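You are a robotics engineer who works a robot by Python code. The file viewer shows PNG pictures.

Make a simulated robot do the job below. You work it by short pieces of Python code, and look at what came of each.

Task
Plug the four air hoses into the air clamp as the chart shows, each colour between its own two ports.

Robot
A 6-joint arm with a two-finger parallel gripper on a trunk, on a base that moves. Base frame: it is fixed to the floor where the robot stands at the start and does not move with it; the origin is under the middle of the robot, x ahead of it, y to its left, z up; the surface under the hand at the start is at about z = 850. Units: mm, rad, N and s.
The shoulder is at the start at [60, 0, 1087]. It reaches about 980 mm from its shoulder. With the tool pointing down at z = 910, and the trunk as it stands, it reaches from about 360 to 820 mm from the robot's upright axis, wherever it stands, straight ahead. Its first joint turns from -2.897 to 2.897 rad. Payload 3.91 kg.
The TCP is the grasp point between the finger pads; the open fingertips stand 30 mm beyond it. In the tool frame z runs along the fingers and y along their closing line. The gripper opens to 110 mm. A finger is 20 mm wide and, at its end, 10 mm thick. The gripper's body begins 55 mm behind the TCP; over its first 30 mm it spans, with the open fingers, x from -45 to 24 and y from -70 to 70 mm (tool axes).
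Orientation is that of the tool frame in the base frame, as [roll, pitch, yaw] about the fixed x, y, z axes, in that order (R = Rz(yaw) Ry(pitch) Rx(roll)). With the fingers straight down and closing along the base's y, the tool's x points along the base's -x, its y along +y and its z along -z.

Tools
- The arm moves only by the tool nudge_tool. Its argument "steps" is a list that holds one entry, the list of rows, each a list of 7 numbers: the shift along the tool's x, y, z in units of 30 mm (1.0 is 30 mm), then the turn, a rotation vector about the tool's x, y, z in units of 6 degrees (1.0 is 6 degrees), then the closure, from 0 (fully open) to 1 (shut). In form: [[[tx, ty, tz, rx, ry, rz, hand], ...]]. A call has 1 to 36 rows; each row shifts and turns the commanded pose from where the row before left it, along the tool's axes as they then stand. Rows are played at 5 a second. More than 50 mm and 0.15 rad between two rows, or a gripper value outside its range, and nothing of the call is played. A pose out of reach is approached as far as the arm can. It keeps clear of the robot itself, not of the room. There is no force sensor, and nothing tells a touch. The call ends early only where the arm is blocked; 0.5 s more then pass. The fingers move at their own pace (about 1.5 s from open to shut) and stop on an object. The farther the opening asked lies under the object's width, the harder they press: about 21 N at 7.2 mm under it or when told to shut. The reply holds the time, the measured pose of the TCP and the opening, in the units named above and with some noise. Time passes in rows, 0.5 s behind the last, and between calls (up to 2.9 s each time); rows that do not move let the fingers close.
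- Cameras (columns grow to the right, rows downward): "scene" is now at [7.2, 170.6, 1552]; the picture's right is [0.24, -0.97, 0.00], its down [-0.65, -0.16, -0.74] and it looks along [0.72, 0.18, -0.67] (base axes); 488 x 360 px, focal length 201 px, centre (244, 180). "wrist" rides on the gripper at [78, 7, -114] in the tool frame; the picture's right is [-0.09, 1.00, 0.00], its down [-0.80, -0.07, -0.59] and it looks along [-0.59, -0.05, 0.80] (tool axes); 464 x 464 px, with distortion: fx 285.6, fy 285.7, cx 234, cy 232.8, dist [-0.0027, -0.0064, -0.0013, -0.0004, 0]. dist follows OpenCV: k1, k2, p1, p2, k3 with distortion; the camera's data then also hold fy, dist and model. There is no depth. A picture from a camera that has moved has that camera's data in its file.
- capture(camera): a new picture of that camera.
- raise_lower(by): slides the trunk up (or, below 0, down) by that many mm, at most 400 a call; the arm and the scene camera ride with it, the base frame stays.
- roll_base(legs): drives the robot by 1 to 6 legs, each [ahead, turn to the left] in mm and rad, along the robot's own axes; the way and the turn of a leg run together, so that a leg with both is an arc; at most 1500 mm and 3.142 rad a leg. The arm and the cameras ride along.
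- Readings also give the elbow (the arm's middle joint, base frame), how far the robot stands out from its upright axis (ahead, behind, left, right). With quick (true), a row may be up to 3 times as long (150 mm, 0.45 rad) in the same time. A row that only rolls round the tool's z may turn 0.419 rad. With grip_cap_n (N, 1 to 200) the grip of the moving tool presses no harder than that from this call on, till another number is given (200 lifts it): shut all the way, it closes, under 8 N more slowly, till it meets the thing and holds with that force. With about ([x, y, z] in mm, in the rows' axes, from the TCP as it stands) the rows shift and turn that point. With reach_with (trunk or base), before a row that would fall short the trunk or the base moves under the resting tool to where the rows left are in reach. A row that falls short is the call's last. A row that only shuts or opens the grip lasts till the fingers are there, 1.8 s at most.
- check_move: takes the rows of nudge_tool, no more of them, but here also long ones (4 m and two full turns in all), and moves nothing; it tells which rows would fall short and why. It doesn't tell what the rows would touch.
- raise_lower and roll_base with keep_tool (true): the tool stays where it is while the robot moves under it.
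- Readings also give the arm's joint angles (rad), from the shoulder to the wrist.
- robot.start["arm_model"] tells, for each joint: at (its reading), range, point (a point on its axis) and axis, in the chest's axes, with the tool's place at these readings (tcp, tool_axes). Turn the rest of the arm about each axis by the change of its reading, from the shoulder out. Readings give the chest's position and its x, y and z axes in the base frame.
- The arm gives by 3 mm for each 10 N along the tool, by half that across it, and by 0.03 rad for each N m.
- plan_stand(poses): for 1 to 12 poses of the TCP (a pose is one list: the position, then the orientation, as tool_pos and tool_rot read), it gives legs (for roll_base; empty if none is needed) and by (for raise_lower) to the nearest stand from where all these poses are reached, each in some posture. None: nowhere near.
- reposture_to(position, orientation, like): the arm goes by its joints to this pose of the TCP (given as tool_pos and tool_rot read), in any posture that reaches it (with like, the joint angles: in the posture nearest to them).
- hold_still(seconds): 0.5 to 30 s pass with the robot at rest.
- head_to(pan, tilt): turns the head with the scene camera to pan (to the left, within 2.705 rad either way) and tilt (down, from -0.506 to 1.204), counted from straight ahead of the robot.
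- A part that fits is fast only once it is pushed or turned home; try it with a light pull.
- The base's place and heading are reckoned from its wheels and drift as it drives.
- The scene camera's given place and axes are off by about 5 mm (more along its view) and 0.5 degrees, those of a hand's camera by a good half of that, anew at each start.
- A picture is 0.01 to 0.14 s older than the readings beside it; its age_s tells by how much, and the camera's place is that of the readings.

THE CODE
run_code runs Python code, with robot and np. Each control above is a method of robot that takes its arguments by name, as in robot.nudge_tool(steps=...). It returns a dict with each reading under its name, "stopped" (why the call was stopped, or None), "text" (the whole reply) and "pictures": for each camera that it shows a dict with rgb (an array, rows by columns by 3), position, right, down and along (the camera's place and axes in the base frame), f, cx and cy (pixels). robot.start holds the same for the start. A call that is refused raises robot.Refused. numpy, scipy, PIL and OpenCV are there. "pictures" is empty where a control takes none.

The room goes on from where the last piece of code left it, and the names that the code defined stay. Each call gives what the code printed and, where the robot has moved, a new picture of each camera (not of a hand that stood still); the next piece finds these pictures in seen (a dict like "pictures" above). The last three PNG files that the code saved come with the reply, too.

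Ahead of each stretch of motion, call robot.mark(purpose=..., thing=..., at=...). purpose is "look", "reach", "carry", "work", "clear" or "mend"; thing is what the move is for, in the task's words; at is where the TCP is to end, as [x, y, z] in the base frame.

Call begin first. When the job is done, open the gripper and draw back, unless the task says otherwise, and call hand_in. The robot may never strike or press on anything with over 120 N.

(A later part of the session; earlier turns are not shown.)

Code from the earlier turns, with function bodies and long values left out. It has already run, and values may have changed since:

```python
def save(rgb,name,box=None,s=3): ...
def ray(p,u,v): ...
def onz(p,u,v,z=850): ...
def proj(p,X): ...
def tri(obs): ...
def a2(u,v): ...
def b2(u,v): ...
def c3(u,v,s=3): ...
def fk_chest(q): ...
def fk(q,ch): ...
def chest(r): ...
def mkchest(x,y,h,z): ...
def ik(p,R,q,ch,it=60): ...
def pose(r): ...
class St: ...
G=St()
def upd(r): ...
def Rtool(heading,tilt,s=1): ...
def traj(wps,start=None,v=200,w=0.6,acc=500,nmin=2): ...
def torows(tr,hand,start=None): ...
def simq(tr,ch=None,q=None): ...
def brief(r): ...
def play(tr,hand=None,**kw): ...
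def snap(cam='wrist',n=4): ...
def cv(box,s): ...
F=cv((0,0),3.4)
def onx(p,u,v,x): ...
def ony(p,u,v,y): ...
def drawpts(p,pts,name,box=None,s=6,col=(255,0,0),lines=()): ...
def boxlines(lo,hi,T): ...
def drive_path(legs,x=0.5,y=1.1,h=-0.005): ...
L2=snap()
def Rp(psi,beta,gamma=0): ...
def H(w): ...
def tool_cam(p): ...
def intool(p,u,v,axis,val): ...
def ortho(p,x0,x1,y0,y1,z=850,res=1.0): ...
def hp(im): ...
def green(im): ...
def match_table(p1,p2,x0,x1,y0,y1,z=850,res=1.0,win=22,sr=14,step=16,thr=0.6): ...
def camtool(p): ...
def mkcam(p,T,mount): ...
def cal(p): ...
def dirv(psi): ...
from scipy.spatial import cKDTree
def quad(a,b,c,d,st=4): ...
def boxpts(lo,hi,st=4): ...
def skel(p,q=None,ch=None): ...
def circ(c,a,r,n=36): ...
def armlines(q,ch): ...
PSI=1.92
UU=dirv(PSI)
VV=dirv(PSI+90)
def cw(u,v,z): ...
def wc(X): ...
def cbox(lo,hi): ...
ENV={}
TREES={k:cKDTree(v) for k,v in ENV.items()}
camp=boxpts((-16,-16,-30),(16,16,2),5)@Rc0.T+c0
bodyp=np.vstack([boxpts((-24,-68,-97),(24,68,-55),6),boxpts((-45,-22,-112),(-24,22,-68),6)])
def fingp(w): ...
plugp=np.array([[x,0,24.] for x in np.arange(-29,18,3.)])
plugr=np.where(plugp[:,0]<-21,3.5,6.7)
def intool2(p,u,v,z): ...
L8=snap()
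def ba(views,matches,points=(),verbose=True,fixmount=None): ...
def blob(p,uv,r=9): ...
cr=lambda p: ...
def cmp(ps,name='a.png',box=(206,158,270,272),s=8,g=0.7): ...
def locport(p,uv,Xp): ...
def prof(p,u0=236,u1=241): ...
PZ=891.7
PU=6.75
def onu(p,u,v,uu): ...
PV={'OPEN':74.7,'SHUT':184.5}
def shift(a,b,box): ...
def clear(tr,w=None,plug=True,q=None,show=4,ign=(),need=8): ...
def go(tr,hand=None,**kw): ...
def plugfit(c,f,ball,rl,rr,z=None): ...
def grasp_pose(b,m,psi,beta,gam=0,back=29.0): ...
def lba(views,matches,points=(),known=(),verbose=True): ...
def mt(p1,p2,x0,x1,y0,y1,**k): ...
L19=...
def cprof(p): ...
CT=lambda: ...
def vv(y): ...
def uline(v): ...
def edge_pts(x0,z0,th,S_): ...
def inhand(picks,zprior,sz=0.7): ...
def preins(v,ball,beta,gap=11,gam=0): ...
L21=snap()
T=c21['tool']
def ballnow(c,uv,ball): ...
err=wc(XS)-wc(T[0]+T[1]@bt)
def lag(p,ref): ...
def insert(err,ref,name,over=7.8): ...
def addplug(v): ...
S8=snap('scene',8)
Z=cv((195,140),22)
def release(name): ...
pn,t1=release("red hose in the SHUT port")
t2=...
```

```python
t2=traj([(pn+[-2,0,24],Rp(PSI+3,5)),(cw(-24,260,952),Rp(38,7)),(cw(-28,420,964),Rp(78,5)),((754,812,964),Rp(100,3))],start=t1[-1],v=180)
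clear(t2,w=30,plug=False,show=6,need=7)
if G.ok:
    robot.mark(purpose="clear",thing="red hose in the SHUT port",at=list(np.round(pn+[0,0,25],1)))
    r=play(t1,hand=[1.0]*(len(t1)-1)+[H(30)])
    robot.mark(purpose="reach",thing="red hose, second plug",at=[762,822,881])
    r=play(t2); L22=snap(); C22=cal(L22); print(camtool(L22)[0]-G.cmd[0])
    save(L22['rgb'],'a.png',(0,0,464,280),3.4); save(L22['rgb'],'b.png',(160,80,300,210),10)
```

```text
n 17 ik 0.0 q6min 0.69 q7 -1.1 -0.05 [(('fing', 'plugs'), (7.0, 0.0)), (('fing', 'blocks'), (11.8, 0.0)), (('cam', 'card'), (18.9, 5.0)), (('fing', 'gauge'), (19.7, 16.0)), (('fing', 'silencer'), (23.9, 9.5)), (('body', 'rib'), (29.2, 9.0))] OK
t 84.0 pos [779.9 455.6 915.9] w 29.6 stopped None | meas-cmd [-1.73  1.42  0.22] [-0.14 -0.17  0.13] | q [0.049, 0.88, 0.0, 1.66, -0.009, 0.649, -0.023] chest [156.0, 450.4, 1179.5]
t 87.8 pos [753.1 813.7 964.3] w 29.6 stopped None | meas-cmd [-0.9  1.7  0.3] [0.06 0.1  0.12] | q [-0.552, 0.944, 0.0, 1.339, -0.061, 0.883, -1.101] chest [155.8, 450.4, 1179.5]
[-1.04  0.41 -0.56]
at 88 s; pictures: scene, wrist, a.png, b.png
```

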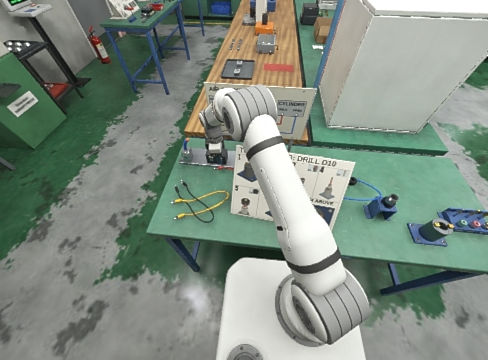

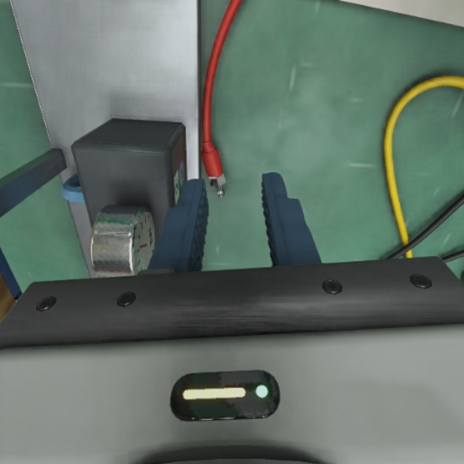

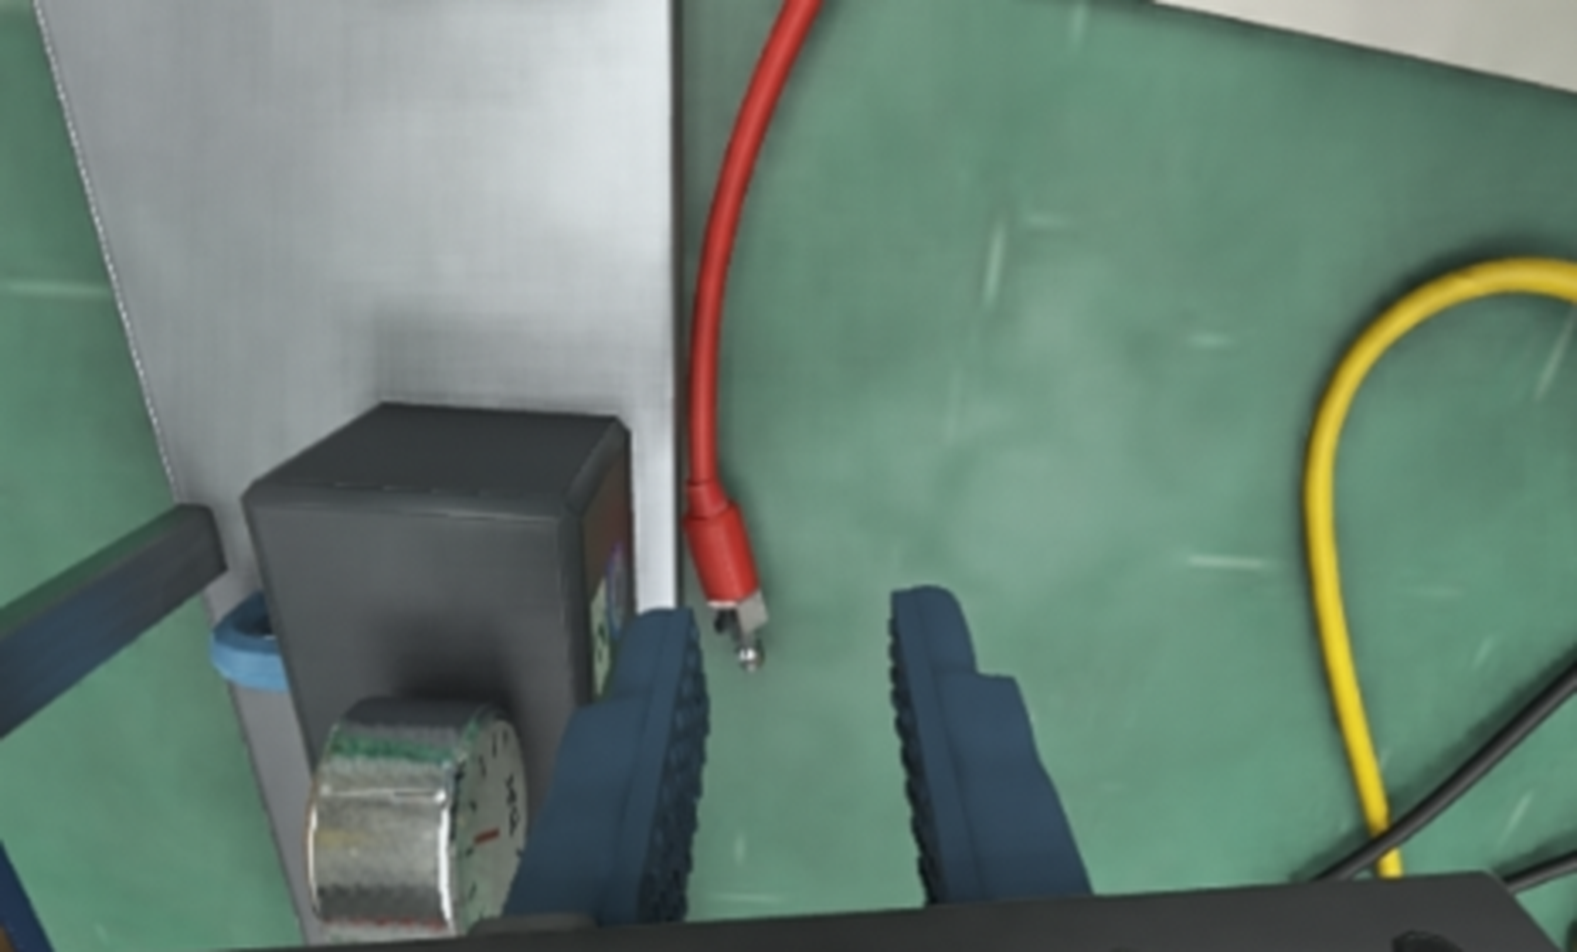

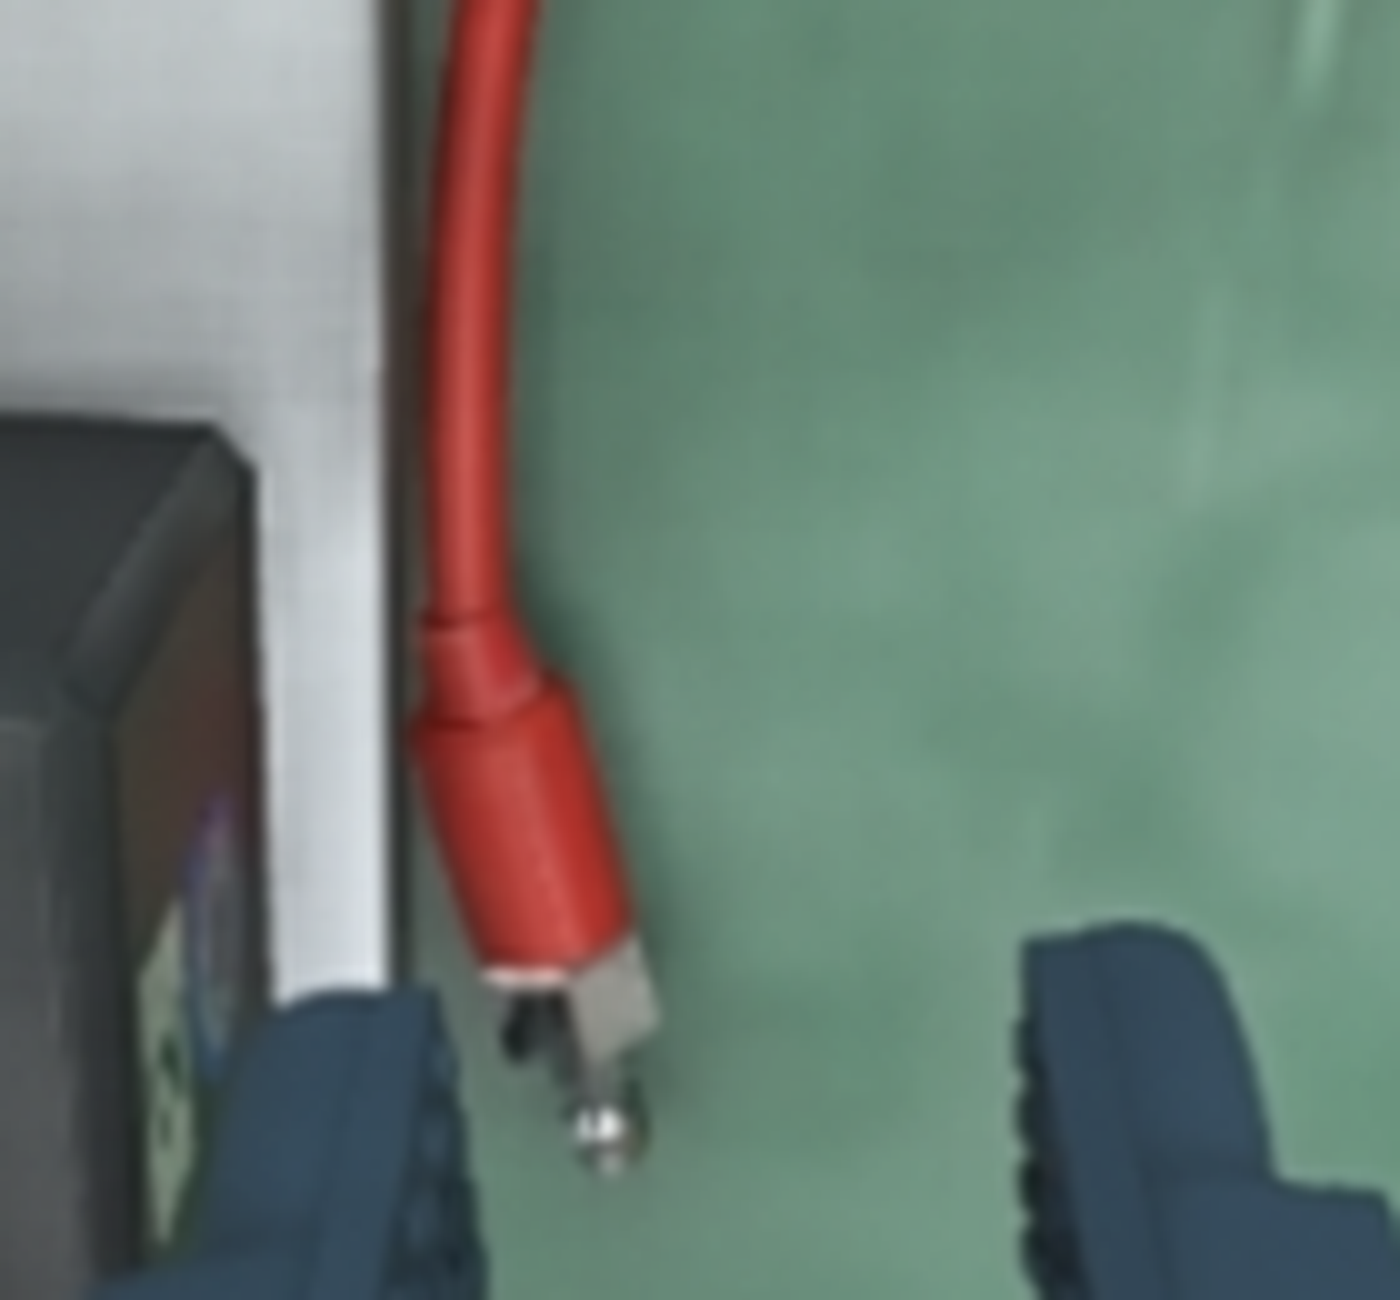

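```python
f22=cv((160,80),10)
b,m,psi=plugfit(C22,f22,(607,1130),(412,735),(568,683)); print(wc(b),wc(m))
for uv in [(802,0),(765,90),(735,180),(714,260),(704,340),(702,420),(705,480)]: print(onz(C22,*F(*uv),z=854),wc(onz(C22,*F(*uv),z=854)))
print('plate edge',wc(onz(C22,*F(673,10),z=861.4)),wc(onz(C22,*F(675,590),z=861.4)))
print('reg top FR',wc(ony(C22,*F(580,517),797)), 'reg bottom',wc(onz(C22,*F(620,418),z=861.4)),wc(onz(C22,*F(385,403),z=861.4)))
Xg,e=tri([(C22,*F(480,838)),(cal(L2),*F(1044,297))]); print('gauge centre',Xg,wc(Xg),e)
for uv in [(500,708),(440,850),(525,800)]: print(wc(onu(C22,*F(*uv),wc(Xg)[0])))
print('L19',[wc(onu(cal(L19),*F(*uv),wc(Xg)[0])) for uv in [(1428,860),(1480,778),(1570,745)]])
```

```text
ball [761.5  849.1  856.44] rear [772.96 813.72 856.44] len 37.19 dia 13.14 psi 107.9
[-17.92 579.02 856.44] [ -7.65 543.28 856.44]
[760.26 719.31 854.  ] [-23.5  449.35 854.  ]
[766.   733.22 854.  ] [-17.29 463.06 854.  ]
[770.86 748.14 854.  ] [-11.94 477.81 854.  ]
[774.39 762.39 854.  ] [ -7.93 491.93 854.  ]
[775.88 777.58 854.  ] [ -5.93 507.07 854.  ]
[775.73 793.92 854.  ] [ -5.53 523.4  854.  ]
[774.58 807.03 854.  ] [ -6.24 536.54 854.  ]
plate edge [ -0.88 452.75 861.4 ] [  0.18 560.58 861.4 ]
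reg top FR [  9.86 525.96 917.29] reg bottom [ 11.45 522.3  861.4 ] [ 61.35 522.01 861.4 ]
gauge centre [803.7  844.03 945.14] [ 24.09 572.55 945.14] [array([ 1.3, -1.3]), array([ 0.4, -0.6])]
[ 24.09 557.53 927.98]
[ 24.09 561.54 964.57]
[ 24.09 582.73 919.69]
L19 [array([ 24.09, 555.96, 934.32]), array([ 24.09, 569.04, 924.2 ]), array([ 24.09, 580.22, 926.2 ])]
at 88 s; pictures: none, as the robot has not moved
```

```python
def cylp(c,a,r,L):
    return np.vstack([circ(c+a*t,a,r,40) for t in np.arange(0,L+1,3.)]+[circ(c+a*t,a,rr,30) for t in (0,L) for rr in np.arange(3,r,3.)])
ENV['gauge']=cylp(cw(23,572.5,945),UU,22,24); TREES['gauge']=cKDTree(ENV['gauge'])
ENV['blocks']=np.vstack([cbox((7,54,850),(64,95,920)),cbox((7,164,850),(64,205,920)),cbox((18,94,850),(60,167,912)),cbox((7,301,850),(52,441,920)),cbox((16,260,850),(46,301,905)),
   cbox((7,522,850),(62,624,920)),cbox((7,718,850),(56,762,920)),cbox((25,25,850),(55,54,905))]); TREES['blocks']=cKDTree(ENV['blocks'])
ENV['plate']=cbox((-0.5,0,850),(114,772,861.5)); TREES['plate']=cKDTree(ENV['plate'])
def tip(u,v,h,psi,beta,gam=0,w=34):
    """pose whose lowest finger corner is h over the table, fingertips' middle at (u,v)"""
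    R=Rp(psi,beta,gam); low=min((R@np.array([sx*10,sy*(w/2+8),0]))[2] for sx in(-1,1) for sy in(-1,1))
    return cw(u,v,G.tz+h-low)-29.2*R[:,2],R
trd=traj([tip(-36,455,50,92,8),tip(-36,432,22,88,8),tip(-36,432,1.8,88,8)],v=130,acc=350)
qs=clear(trd,w=34,plug=False,show=6,need=6)
for wp in ([tip(-50,485,1.8,85,10),tip(-74,524,1.8,78,10)],[tip(-50,490,1.8,85,12),tip(-70,528,1.8,78,12)]):
    trs=traj(wp,start=trd[-1],v=70,acc=250); clear(trs,w=34,plug=False,show=6,q=qs[-1],need=6)
```

```text
n 8 ik 0.0 q6min 0.7 q7 -1.1 -0.9 [(('fore', 'card'), (-0.5, 7.0)), (('fing', 'plate'), (7.4, 6.5)), (('fing', 'blocks'), (9.3, 7.0)), (('body', 'silencer'), (11.3, 6.5)), (('body', 'blocks'), (15.7, 7.0)), (('fing', 'gauge'), (19.4, 0.0))] TIGHT
n 9 ik 0.0 q6min 0.71 q7 -0.89 -0.6 [(('fore', 'card'), (-1.2, 0.5)), (('fing', 'plate'), (7.8, 0.0)), (('fing', 'blocks'), (10.1, 0.0)), (('body', 'blocks'), (11.7, 4.5)), (('body', 'silencer'), (15.8, 0.0)), (('body', 'gauge'), (17.9, 6.5))] TIGHT
n 9 ik 0.0 q6min 0.71 q7 -0.89 -0.58 [(('fore', 'card'), (-1.1, 0.0)), (('fing', 'plate'), (7.7, 0.0)), (('fing', 'blocks'), (10.0, 0.0)), (('body', 'blocks'), (10.7, 4.5)), (('body', 'gauge'), (10.7, 6.0)), (('body', 'silencer'), (16.2, 0.0))] TIGHT
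at 88 s; pictures: none, as the robot has not moved
```

```python
def cl1(p,R,w=34,plug=False,q=None,ign=()):
    ch=chest(G.r); qq,e=ik(p,R,G.r['joint angles'] if q is None else q,ch); P_,R_,pts,axs=fk(qq,ch); wv=pts[5]; ds=np.arange(0,330,15.)
    parts={'cam':(p+camp@R.T,0),'body':(p+bodyp@R.T,0),'fing':(p+fingp(w)@R.T,0),
           'wrist':(np.vstack([wv+np.outer(np.arange(0,111,10),R[:,2]),wv+10*axs[5],wv-10*axs[5]]),41),
           'fore':(wv-np.outer(ds,axs[4]),np.interp(ds,[0,140,190,330],[42,42,50,55]))}
    if plug: parts['plug']=(p+plugp@R.T,plugr)
    out=[(round(float((t.query(X,distance_upper_bound=90)[0]-rad).min()),1),pn,en) for pn,(X,rad) in parts.items() for en,t in TREES.items() if (pn,en) not in ign and en not in('stand','fixture','rack','nut')]
    return sorted(out)[:4]
for u,v in ((-33,436),(-36,428)):
  for psi in (55,70):
    for beta,gam in ((10,0),(16,0),(12,-4),(20,0)):
        print(u,v,psi,beta,gam,cl1(*tip(u,v,1.8,psi,beta,gam,w=28),w=28))
for u,v,psi in ((-50,485,70),(-70,524,70)):
    for beta,gam in ((10,0),(16,0),(12,-4),(20,0)):
        print(u,v,psi,beta,gam,cl1(*tip(u,v,1.8,psi,beta,gam,w=28),w=28))
```

```text
-33 436 55 10 0 [(0.6, 'body', 'silencer'), (2.9, 'fing', 'blocks'), (5.9, 'fing', 'plate'), (11.8, 'body', 'blocks')]
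-33 436 55 16 0 [(0.9, 'body', 'silencer'), (1.1, 'fing', 'blocks'), (5.5, 'fing', 'plate'), (8.3, 'body', 'blocks')]
-33 436 55 12 -4 [(0.8, 'fing', 'blocks'), (1.0, 'body', 'silencer'), (5.4, 'fing', 'plate'), (7.5, 'body', 'blocks')]
-33 436 55 20 0 [(0.5, 'body', 'silencer'), (1.0, 'fing', 'blocks'), (5.3, 'fing', 'plate'), (5.7, 'body', 'blocks')]
-33 436 70 10 0 [(1.0, 'body', 'silencer'), (5.2, 'fing', 'blocks'), (5.5, 'fing', 'plate'), (9.0, 'fore', 'card')]
-33 436 70 16 0 [(5.3, 'fing', 'blocks'), (5.4, 'fing', 'plate'), (7.0, 'body', 'silencer'), (11.7, 'body', 'blocks')]
-33 436 70 12 -4 [(0.7, 'body', 'silencer'), (1.1, 'fing', 'blocks'), (5.0, 'fing', 'plate'), (8.5, 'body', 'blocks')]
-33 436 70 20 0 [(5.1, 'fing', 'plate'), (5.2, 'fing', 'blocks'), (11.5, 'body', 'blocks'), (12.5, 'body', 'silencer')]
-36 428 55 10 0 [(1.0, 'body', 'silencer'), (6.0, 'fing', 'blocks'), (9.0, 'fing', 'plate'), (11.8, 'body', 'blocks')]
-36 428 55 16 0 [(0.9, 'body', 'silencer'), (2.3, 'fing', 'blocks'), (8.3, 'body', 'blocks'), (8.5, 'fing', 'plate')]
-36 428 55 12 -4 [(0.2, 'body', 'silencer'), (1.7, 'fing', 'blocks'), (7.3, 'body', 'blocks'), (8.4, 'fing', 'plate')]
-36 428 55 20 0 [(0.7, 'body', 'silencer'), (0.9, 'fing', 'blocks'), (5.6, 'body', 'blocks'), (7.9, 'fing', 'plate')]
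-36 428 70 10 0 [(1.0, 'body', 'silencer'), (7.0, 'fing', 'blocks'), (7.9, 'fore', 'card'), (8.5, 'fing', 'plate')]
-36 428 70 16 0 [(2.2, 'body', 'silencer'), (5.1, 'fing', 'blocks'), (8.2, 'fing', 'plate'), (9.5, 'body', 'blocks')]
-36 428 70 12 -4 [(0.9, 'body', 'silencer'), (2.4, 'fing', 'blocks'), (7.4, 'body', 'blocks'), (8.0, 'fing', 'plate')]
-36 428 70 20 0 [(4.6, 'body', 'silencer'), (5.1, 'fing', 'blocks'), (8.0, 'fing', 'plate'), (8.8, 'body', 'blocks')]
-50 485 70 10 0 [(17.4, 'fore', 'card'), (19.8, 'fing', 'plate'), (21.0, 'body', 'blocks'), (33.0, 'body', 'gauge')]
-50 485 70 16 0 [(12.5, 'body', 'blocks'), (18.9, 'fing', 'plate'), (24.6, 'body', 'gauge'), (26.8, 'fing', 'blocks')]
-50 485 70 12 -4 [(17.6, 'body', 'blocks'), (18.2, 'fing', 'plate'), (22.3, 'fore', 'card'), (25.6, 'body', 'gauge')]
-50 485 70 20 0 [(7.0, 'body', 'blocks'), (18.3, 'fing', 'plate'), (19.8, 'body', 'gauge'), (21.9, 'fing', 'blocks')]
-70 524 70 10 0 [(11.7, 'body', 'blocks'), (19.9, 'body', 'gauge'), (24.5, 'cam', 'card'), (38.1, 'fing', 'plate')]
-70 524 70 16 0 [(8.4, 'body', 'blocks'), (10.5, 'body', 'gauge'), (34.5, 'cam', 'card'), (37.3, 'fing', 'plate')]
-70 524 70 12 -4 [(7.4, 'body', 'blocks'), (13.8, 'body', 'gauge'), (33.7, 'cam', 'card'), (35.4, 'fing', 'blocks')]
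-70 524 70 20 0 [(5.6, 'body', 'blocks'), (5.7, 'body', 'gauge'), (36.0, 'fing', 'blocks'), (36.2, 'wrist', 'gauge')]
at 88 s; pictures: none, as the robot has not moved
```

```python
for psi in (76,80):
    for beta in (16,19): print(psi,beta,cl1(*tip(-35,437,1.5,psi,beta,0,w=30),w=30))
trd=traj([tip(-38,480,62,90,11,w=30),tip(-35,438,24,78,18,w=30)],v=130,acc=350)
clear(trd,w=30,plug=False,show=6,need=6)
if G.ok:
    robot.mark(purpose="reach",thing="red hose, to sweep its plug off the base plate",at=list(np.round(tip(-35,437,1.5,78,18)[0],1)))
    r=play(trd); L23=snap(); C23=cal(L23); print(camtool(L23)[0]-G.cmd[0])
    p_,R_=tip(-35,437,1.5,78,18,w=30)
    Ls=[np.array([p_+R_@np.array([sx*10,s*yy,29.2]) for sx,yy in ((-1,15),(1,15),(1,25.5),(-1,25.5),(-1,15))]) for s in (1,-1)]
    drawpts(C23,[],'a.png',(100,0,380,280),5,lines=Ls)
```

```text
76 16 [(6.7, 'fing', 'plate'), (8.3, 'fing', 'blocks'), (9.8, 'fore', 'card'), (14.1, 'body', 'blocks')]
76 19 [(6.6, 'fing', 'plate'), (8.3, 'fing', 'blocks'), (13.5, 'fore', 'card'), (14.3, 'body', 'blocks')]
80 16 [(7.1, 'fing', 'plate'), (8.3, 'fore', 'card'), (9.3, 'fing', 'blocks'), (15.5, 'body', 'blocks')]
80 19 [(7.1, 'fing', 'plate'), (9.3, 'fing', 'blocks'), (11.8, 'fore', 'card'), (16.0, 'body', 'blocks')]
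n 7 ik 0.0 q6min 0.87 q7 -1.08 -0.64 [(('fing', 'blocks'), (9.1, 6.0)), (('fing', 'plate'), (13.5, 6.0)), (('fing', 'gauge'), (21.9, 0.0)), (('fore', 'card'), (23.9, 6.0)), (('body', 'silencer'), (29.5, 6.0)), (('body', 'blocks'), (36.6, 6.0))] OK
t 89.6 pos [748.3 718.  904.4] w 29.6 stopped None | meas-cmd [-2.72  1.59  0.1 ] [ 0.1  -0.11 -0.07] | q [-0.485, 1.03, 0.0, 1.389, -0.281, 0.956, -0.634] chest [155.8, 450.4, 1179.5]
[-2.2   1.33 -2.3 ]
at 90 s; pictures: scene, wrist, a.png
```

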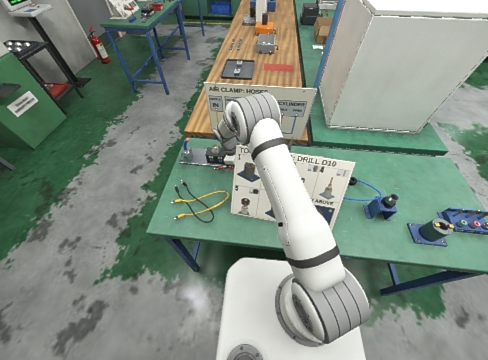

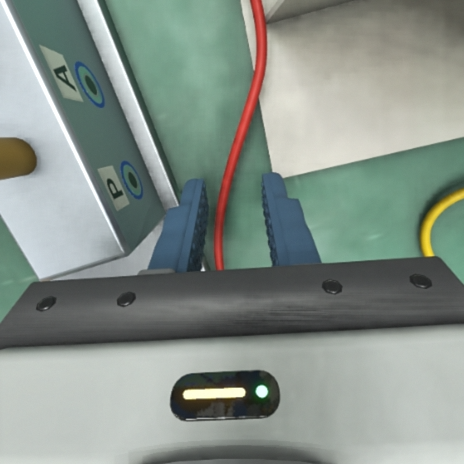

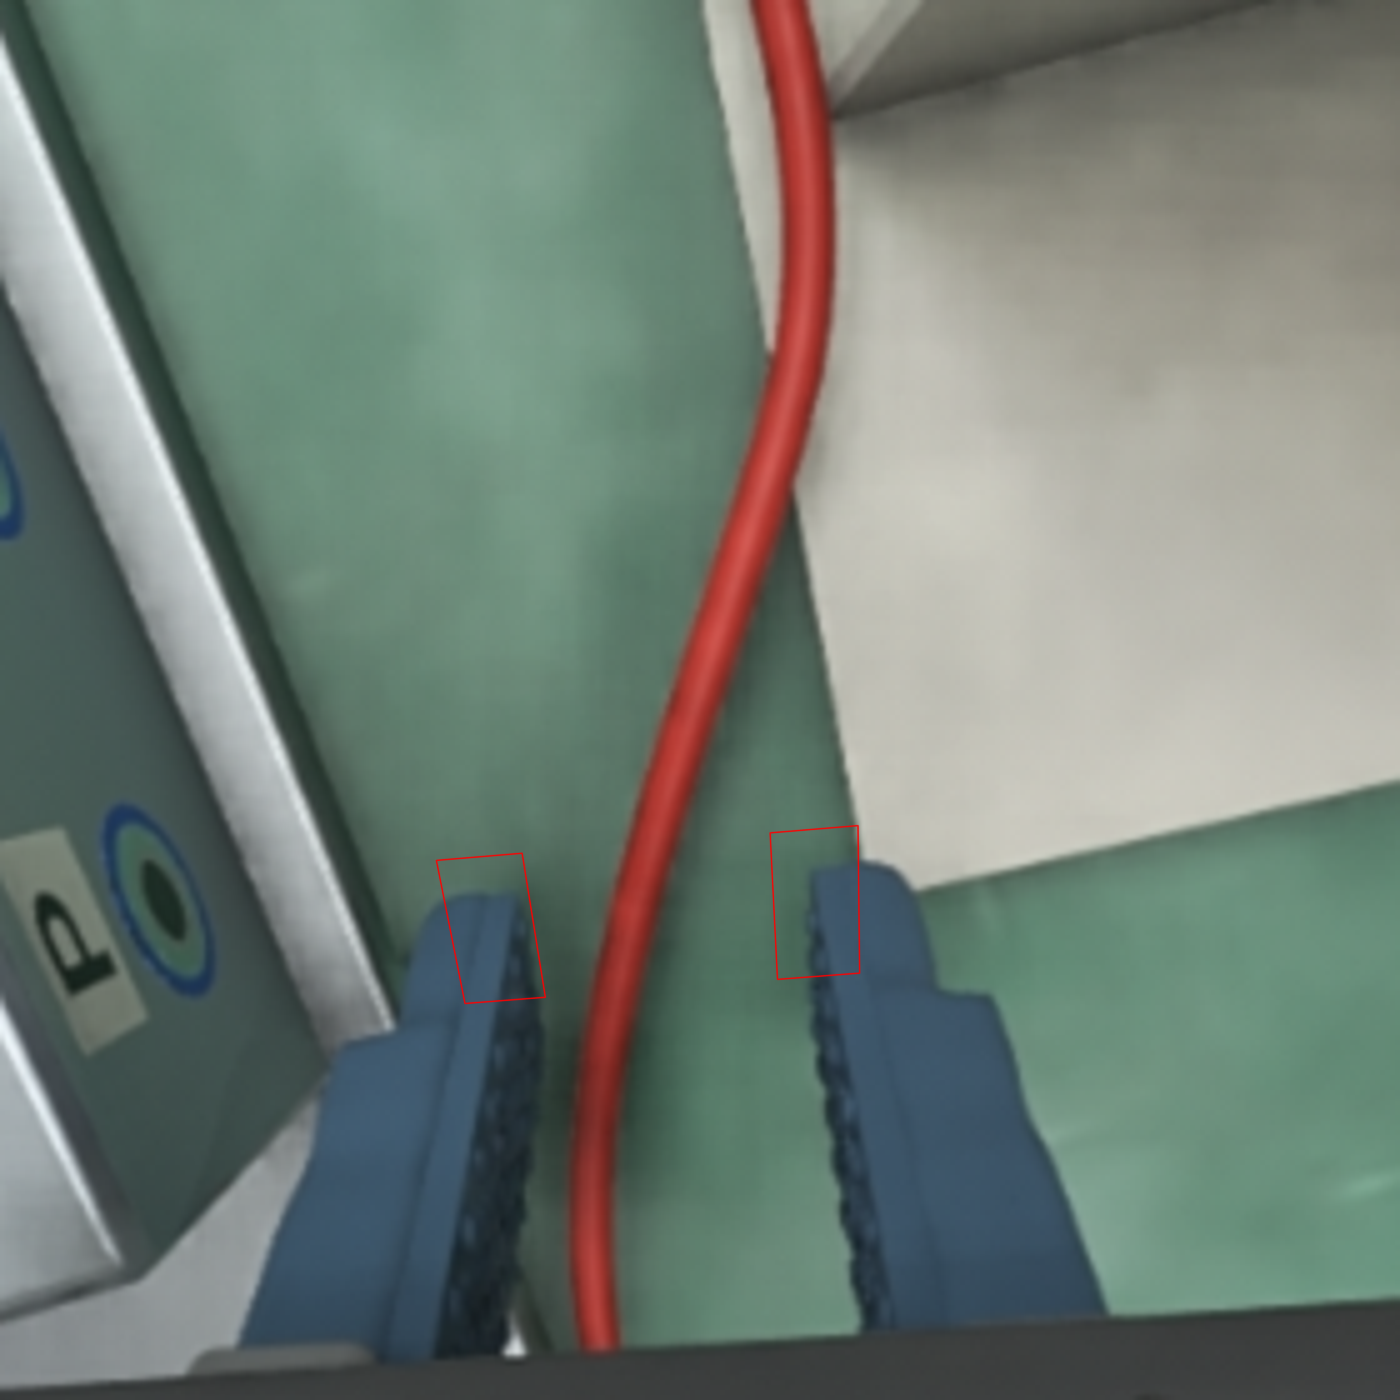

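```python
h_=2.6
tr=traj([tip(-34,437,h_,78,18,w=30)],v=80,acc=300)
tr+=traj([tip(-48,480,h_,78,15,w=30),tip(-76,522,h_,78,10,w=30)],start=tr[-1],v=70,acc=250)
tr+=traj([tip(-67,527,h_+1,78,8,w=30)],start=tr[-1],v=50,acc=250)
clear(tr,w=30,plug=False,show=6,need=5.5)
if G.ok:
    robot.mark(purpose="work",thing="red hose, sweep its plug off the base plate",at=list(np.round(tr[-1][0],1)))
    r=play(tr); L24=snap(); C24=cal(L24); print(camtool(L24)[0]-G.cmd[0])
    save(L24['rgb'],'a.png',(0,0,464,280),3.4); save(L24['rgb'],'b.png',(165,145,305,275),10)
```

```text
n 14 ik 0.0 q6min 0.8 q7 -0.64 -0.6 [(('fing', 'plate'), (5.7, 2.0)), (('fing', 'blocks'), (7.9, 2.0)), (('body', 'blocks'), (10.7, 7.5)), (('fore', 'card'), (12.2, 2.0)), (('body', 'gauge'), (15.4, 13.0)), (('body', 'silencer'), (19.8, 2.0))] OK
t 92.8 pos [713.8 802.3 883.7] w 29.6 stopped None | meas-cmd [-1.23  2.87  0.35] [-0.08 -0.02 -0.33] | q [-0.586, 1.038, 0.0, 1.414, -0.131, 0.799, -0.623] chest [155.6, 450.5, 1179.5]
[-1.32  0.16 -1.01]
at 93 s; pictures: scene, wrist, a.png, b.png
```

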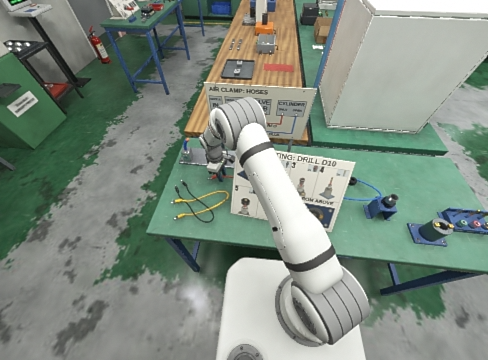

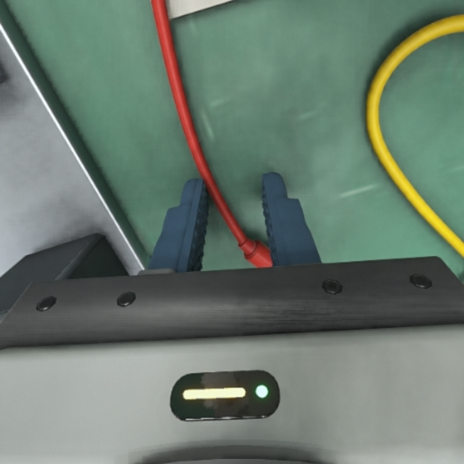

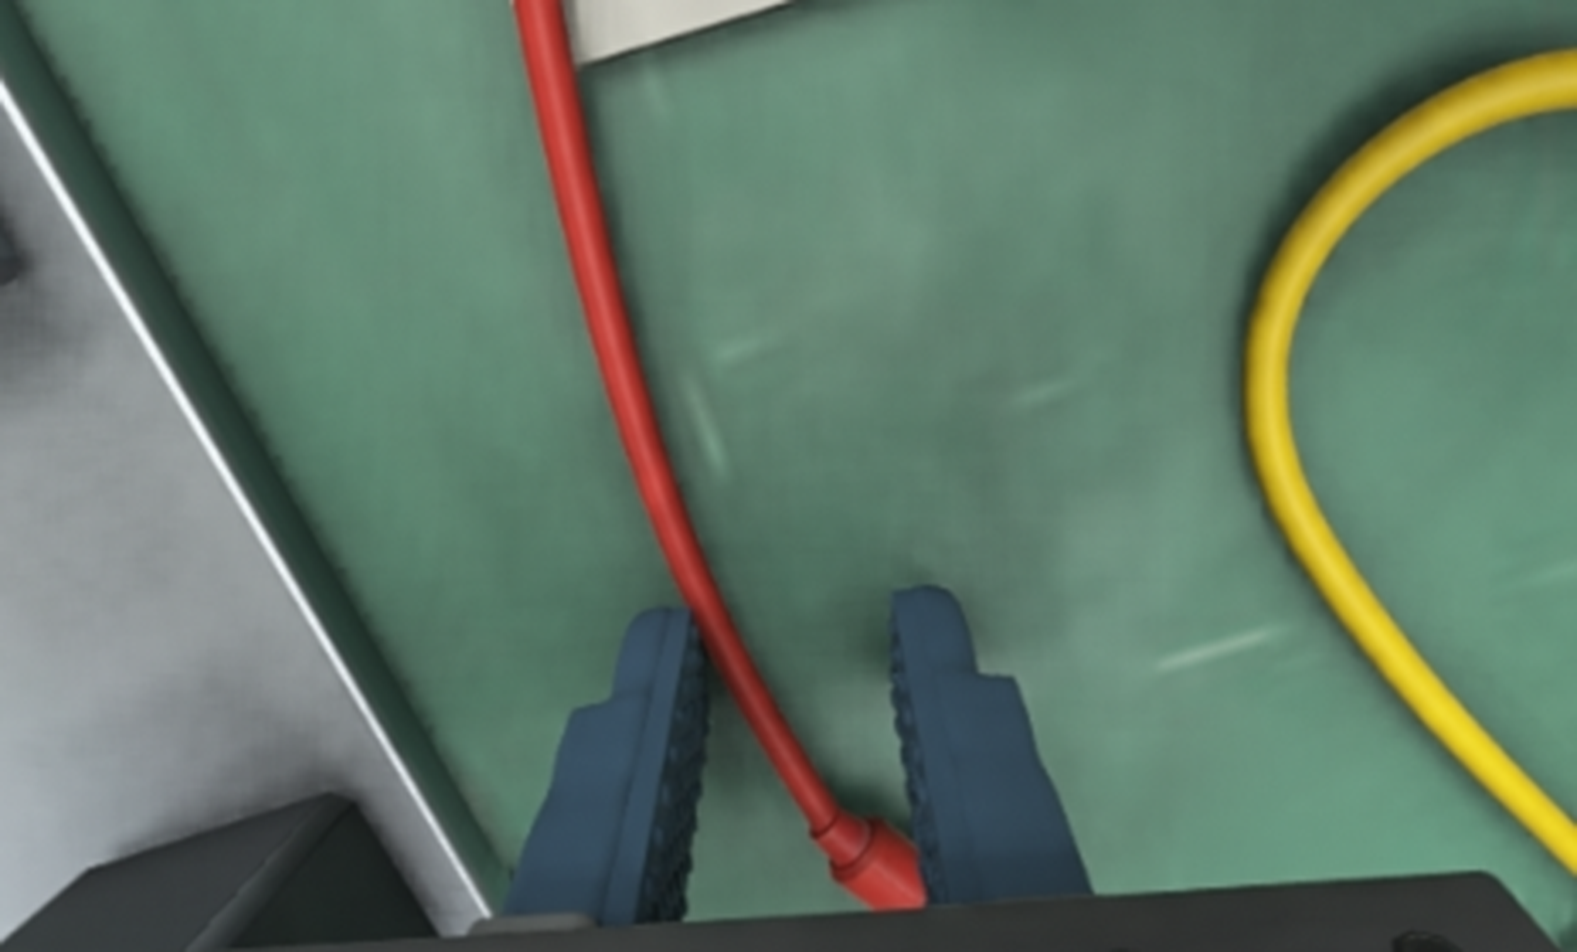

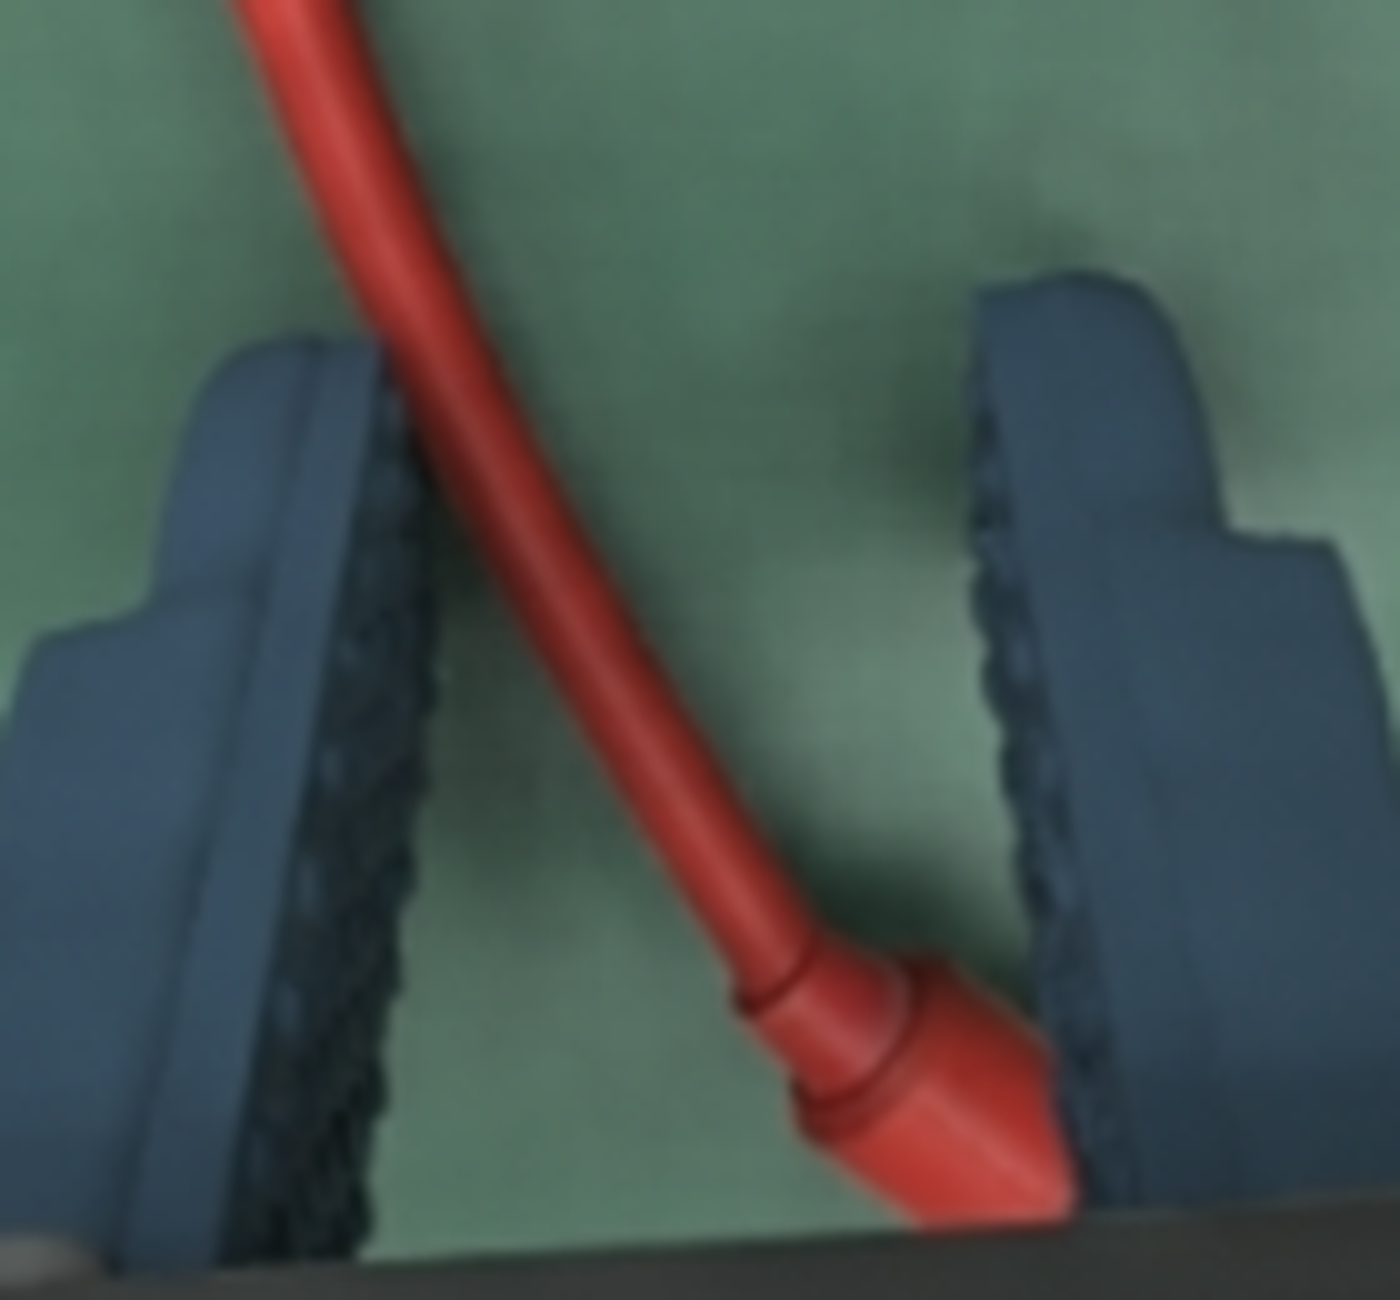

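```python
f24=cv((165,145),10); z_=G.tz+7
l=onz(C24,*f24(803,1125),z=z_); r_=onz(C24,*f24(942,958),z=z_); l2=onz(C24,*f24(920,1222),z=z_); r2=onz(C24,*f24(1050,1050),z=z_); bt_=onz(C24,*f24(775,968),z=z_)
m=(l+r_)/2; ang=lambda d:np.degrees(np.arctan2(d[1],d[0]))
print(m,wc(m),np.linalg.norm(l-r_),ang(l2-l),ang(r2-r_),ang(m-bt_),ang(r_-l)-90)
print('hose',[wc(onz(C24,*f24(*uv),z=G.tz+4)) for uv in [(295,0),(420,330),(600,660),(770,955)]])
print('tool now',wc(C24['tool'][0]+29.2*C24['tool'][1][:,2]))
```

```text
[712.71 832.52 856.44] [-67.23 564.09 856.44] 14.41102597658639 119.16416327430252 119.92481980814156 121.71982520388211 -230.9804280668975
hose [array([-57.19, 496.31, 853.44]), array([-56.9 , 514.66, 853.44]), array([-59.59, 536.21, 853.44]), array([-62.8 , 557.95, 853.44])]
tool now [-68.31 527.15 853.43]
at 93 s; pictures: none, as the robot has not moved
```

```python
gc=m+8.6*dirv(120); ctr=gc+6*dirv(120+90); cu,cv_,_=wc(ctr); print(cu,cv_)
tr=traj([tip(-71.5,548,3.2,96,7,w=30),tip(cu+1.3,cv_,2.4,115,5,w=30)],v=70,acc=250)
clear(tr,w=30,plug=False,show=5,need=6)
if G.ok:
    robot.mark(purpose="reach",thing="red hose, second plug",at=list(np.round(tr[-1][0],1)))
    r=play(tr); L25=snap(); C25=cal(L25); print(camtool(L25)[0]-G.cmd[0])
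    save(L25['rgb'],'b.png',(165,145,305,275),10)
```

```text
-76.56763433837442 568.8515993565902
n 7 ik 0.0 q6min 0.71 q7 -1.21 -0.66 [(('body', 'blocks'), (14.5, 0.0)), (('body', 'gauge'), (16.3, 0.0)), (('cam', 'card'), (36.2, 0.0)), (('fing', 'plate'), (36.4, 0.0)), (('fing', 'blocks'), (40.4, 0.0))] OK
t 94.5 pos [701.5 839.2 881. ] w 29.6 stopped None | meas-cmd [-1.94 -0.12 -0.8 ] [ 0.02 -0.28  0.16] | q [-0.648, 1.033, 0.0, 1.429, -0.136, 0.702, -1.204] chest [155.8, 450.4, 1179.5]
[-1.72  0.49  0.54]
at 95 s; pictures: scene, wrist, b.png
```

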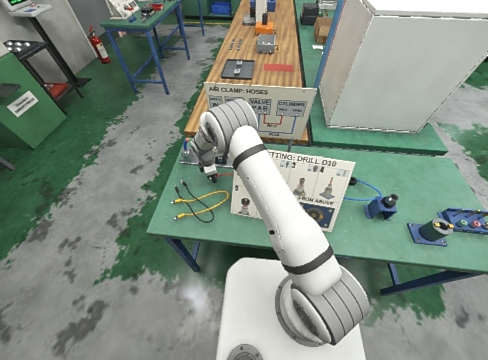

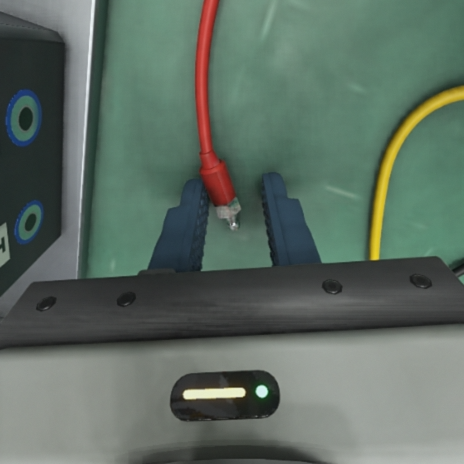

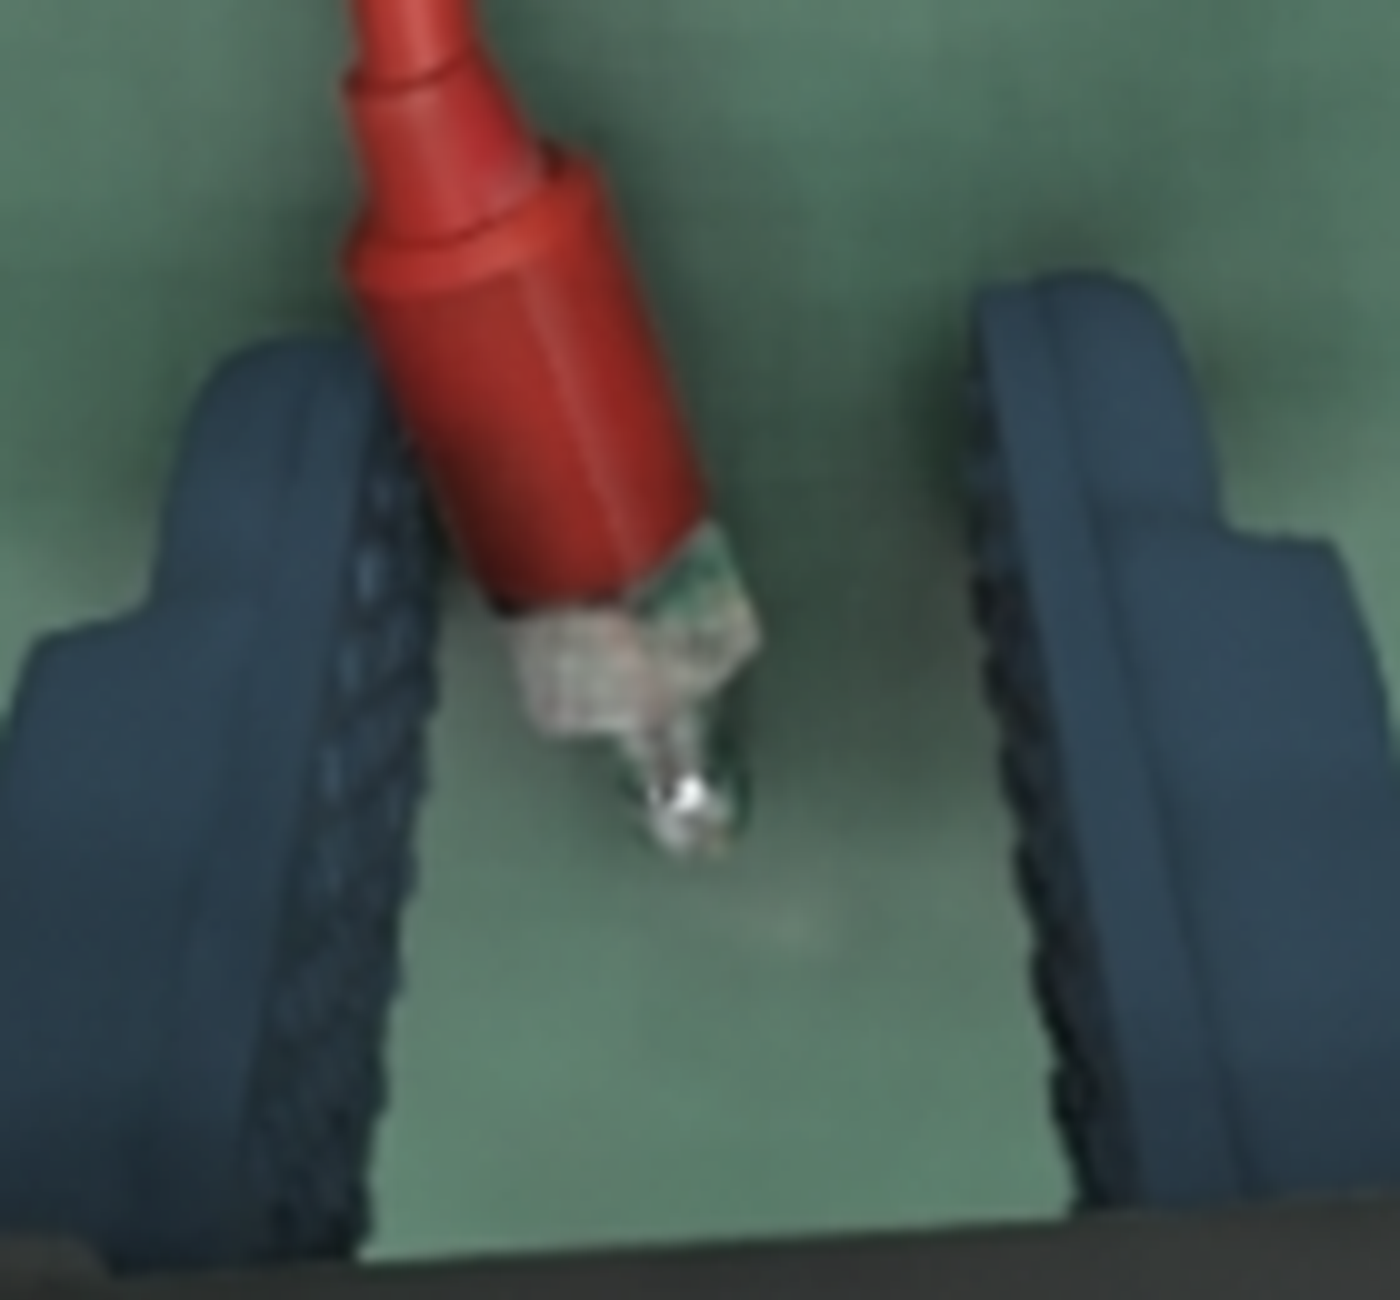

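```python
b,m,psi=plugfit(C25,f24,(690,800),(345,272),(597,165))
T=C25['tool']; print('rear in tool',T[1].T@(m-T[0]),'ball',T[1].T@(b-T[0]))
off=np.array([-1.7,0.3,-0.5])
gc=b-29.3*dirv(psi); ctr=gc+3*dirv(psi+90)
Rg=Rp(psi-2,5); pl=np.array([ctr[0],ctr[1],G.tz+7]); tcp=pl-24.2*Rg[:,2]; print(tcp,G.cmd[0]+off,min((tcp+Rg@np.array([sx*10,0,29.2]))[2] for sx in(-1,1))-G.tz)
tr=traj([(tcp-off,Rg)],v=60,acc=250); clear(tr,w=30,plug=False)
if G.ok:
    tr=tr+[tr[-1],tr[-1]]
    r=play(tr,hand=[G.hand]*(len(tr)-1)+[1.0])
    L26=snap(); print(camtool(L26)[0]-G.cmd[0])
    cmp([L8,L26],box=(212,162,260,254),s=10)
```

```text
ball [696.39 855.52 856.44] rear [719.1  826.91 856.44] len 36.52 dia 14.53 psi 128.4
rear in tool [ 16.66 -10.19  27.52] ball [-18.73  -1.75  24.34]
[711.01 832.4  880.55] [701.74 839.62 881.3 ] 1.147469082064731
n 3 ik 0.0 q6min 0.69 q7 -1.42 -1.26 [(('body', 'blocks'), (19.4, 2.0)), (('body', 'gauge'), (23.4, 2.0)), (('fing', 'plate'), (37.3, 2.0)), (('fing', 'blocks'), (42.7, 2.0))] OK
t 96.5 pos [711.7 833.6 882. ] w 13.5 stopped None | meas-cmd [-1.01  1.5   0.95] [ 0.12 -0.24  0.17] | q [-0.63, 1.035, 0.0, 1.431, -0.14, 0.681, -1.419] chest [155.8, 450.5, 1179.5]
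[-2.46  0.89 -0.08]
at 97 s; pictures: scene, wrist, a.png
```

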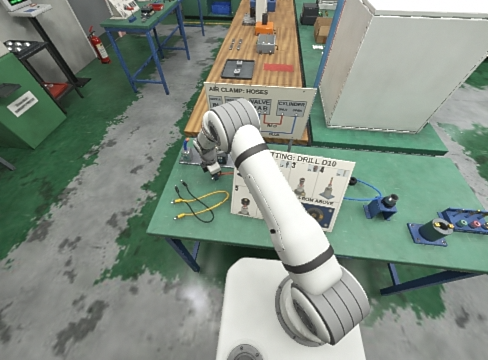

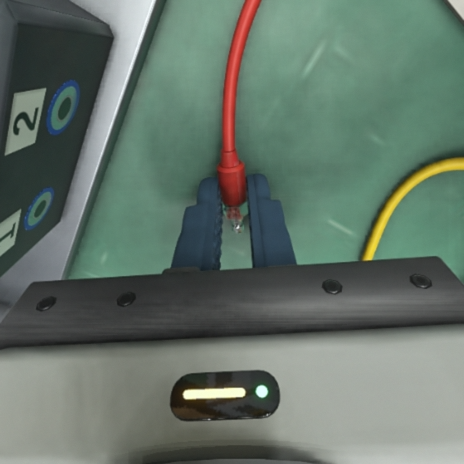

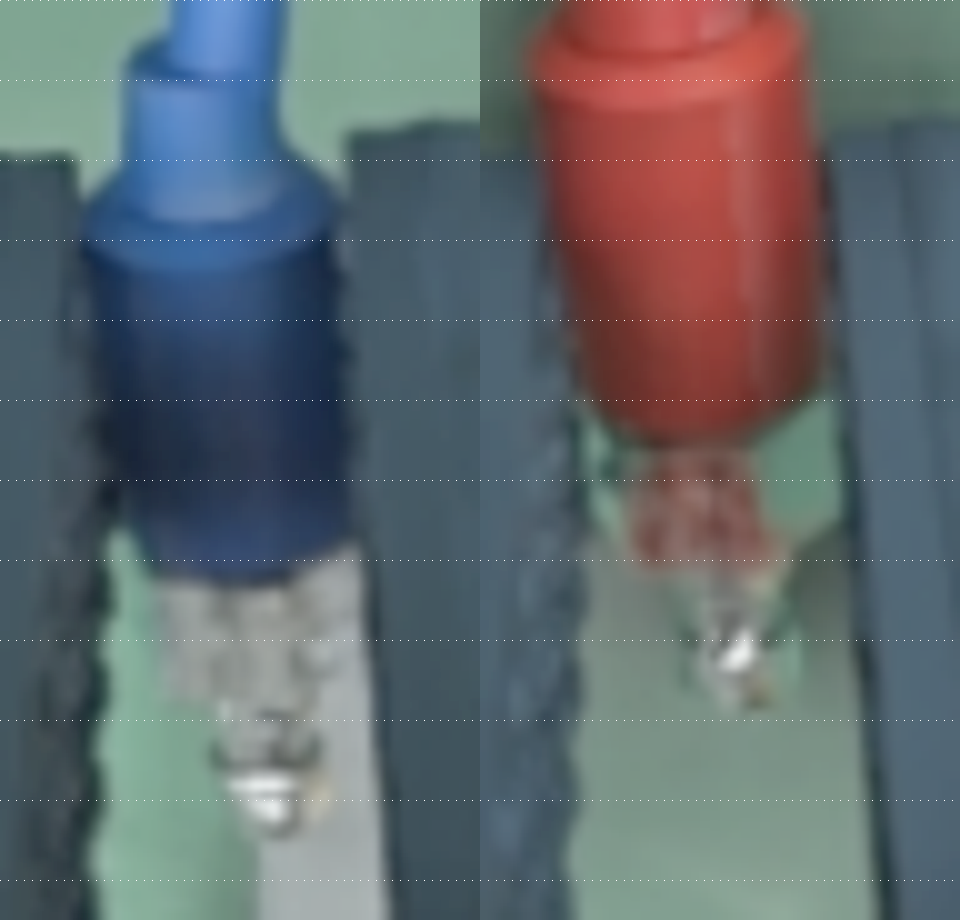

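```python
p_,R_=G.cmd
tr=[(p_,R_)]+traj([(p_-14*dirv(126)+3*dirv(36),Rp(124,5))],v=50,acc=250)
clear(tr,w=24,plug=False)
if G.ok:
    robot.mark(purpose="mend",thing="red hose, second plug held too far forward",at=list(np.round(tr[-1][0],1)))
    r=play(tr,hand=H(24)); L27=snap(); C27=cal(L27); print(camtool(L27)[0]-G.cmd[0])
    save(L27['rgb'],'b.png',(165,145,305,275),10)
```

```text
n 4 ik 0.0 q6min 0.69 q7 -1.42 -1.4 [(('body', 'gauge'), (12.2, 3.0)), (('body', 'blocks'), (17.1, 3.0)), (('fing', 'plate'), (29.8, 3.0)), (('fing', 'blocks'), (34.5, 3.0))] OK
t 97.9 pos [722.9 823.5 880.5] w 23.8 stopped None | meas-cmd [-0.46  0.96 -0.55] [ 0.18 -0.13  0.21] | q [-0.607, 1.042, 0.0, 1.415, -0.138, 0.691, -1.401] chest [155.8, 450.4, 1179.5]
[-1.36  1.71 -1.14]
at 98 s; pictures: scene, wrist, b.png
```

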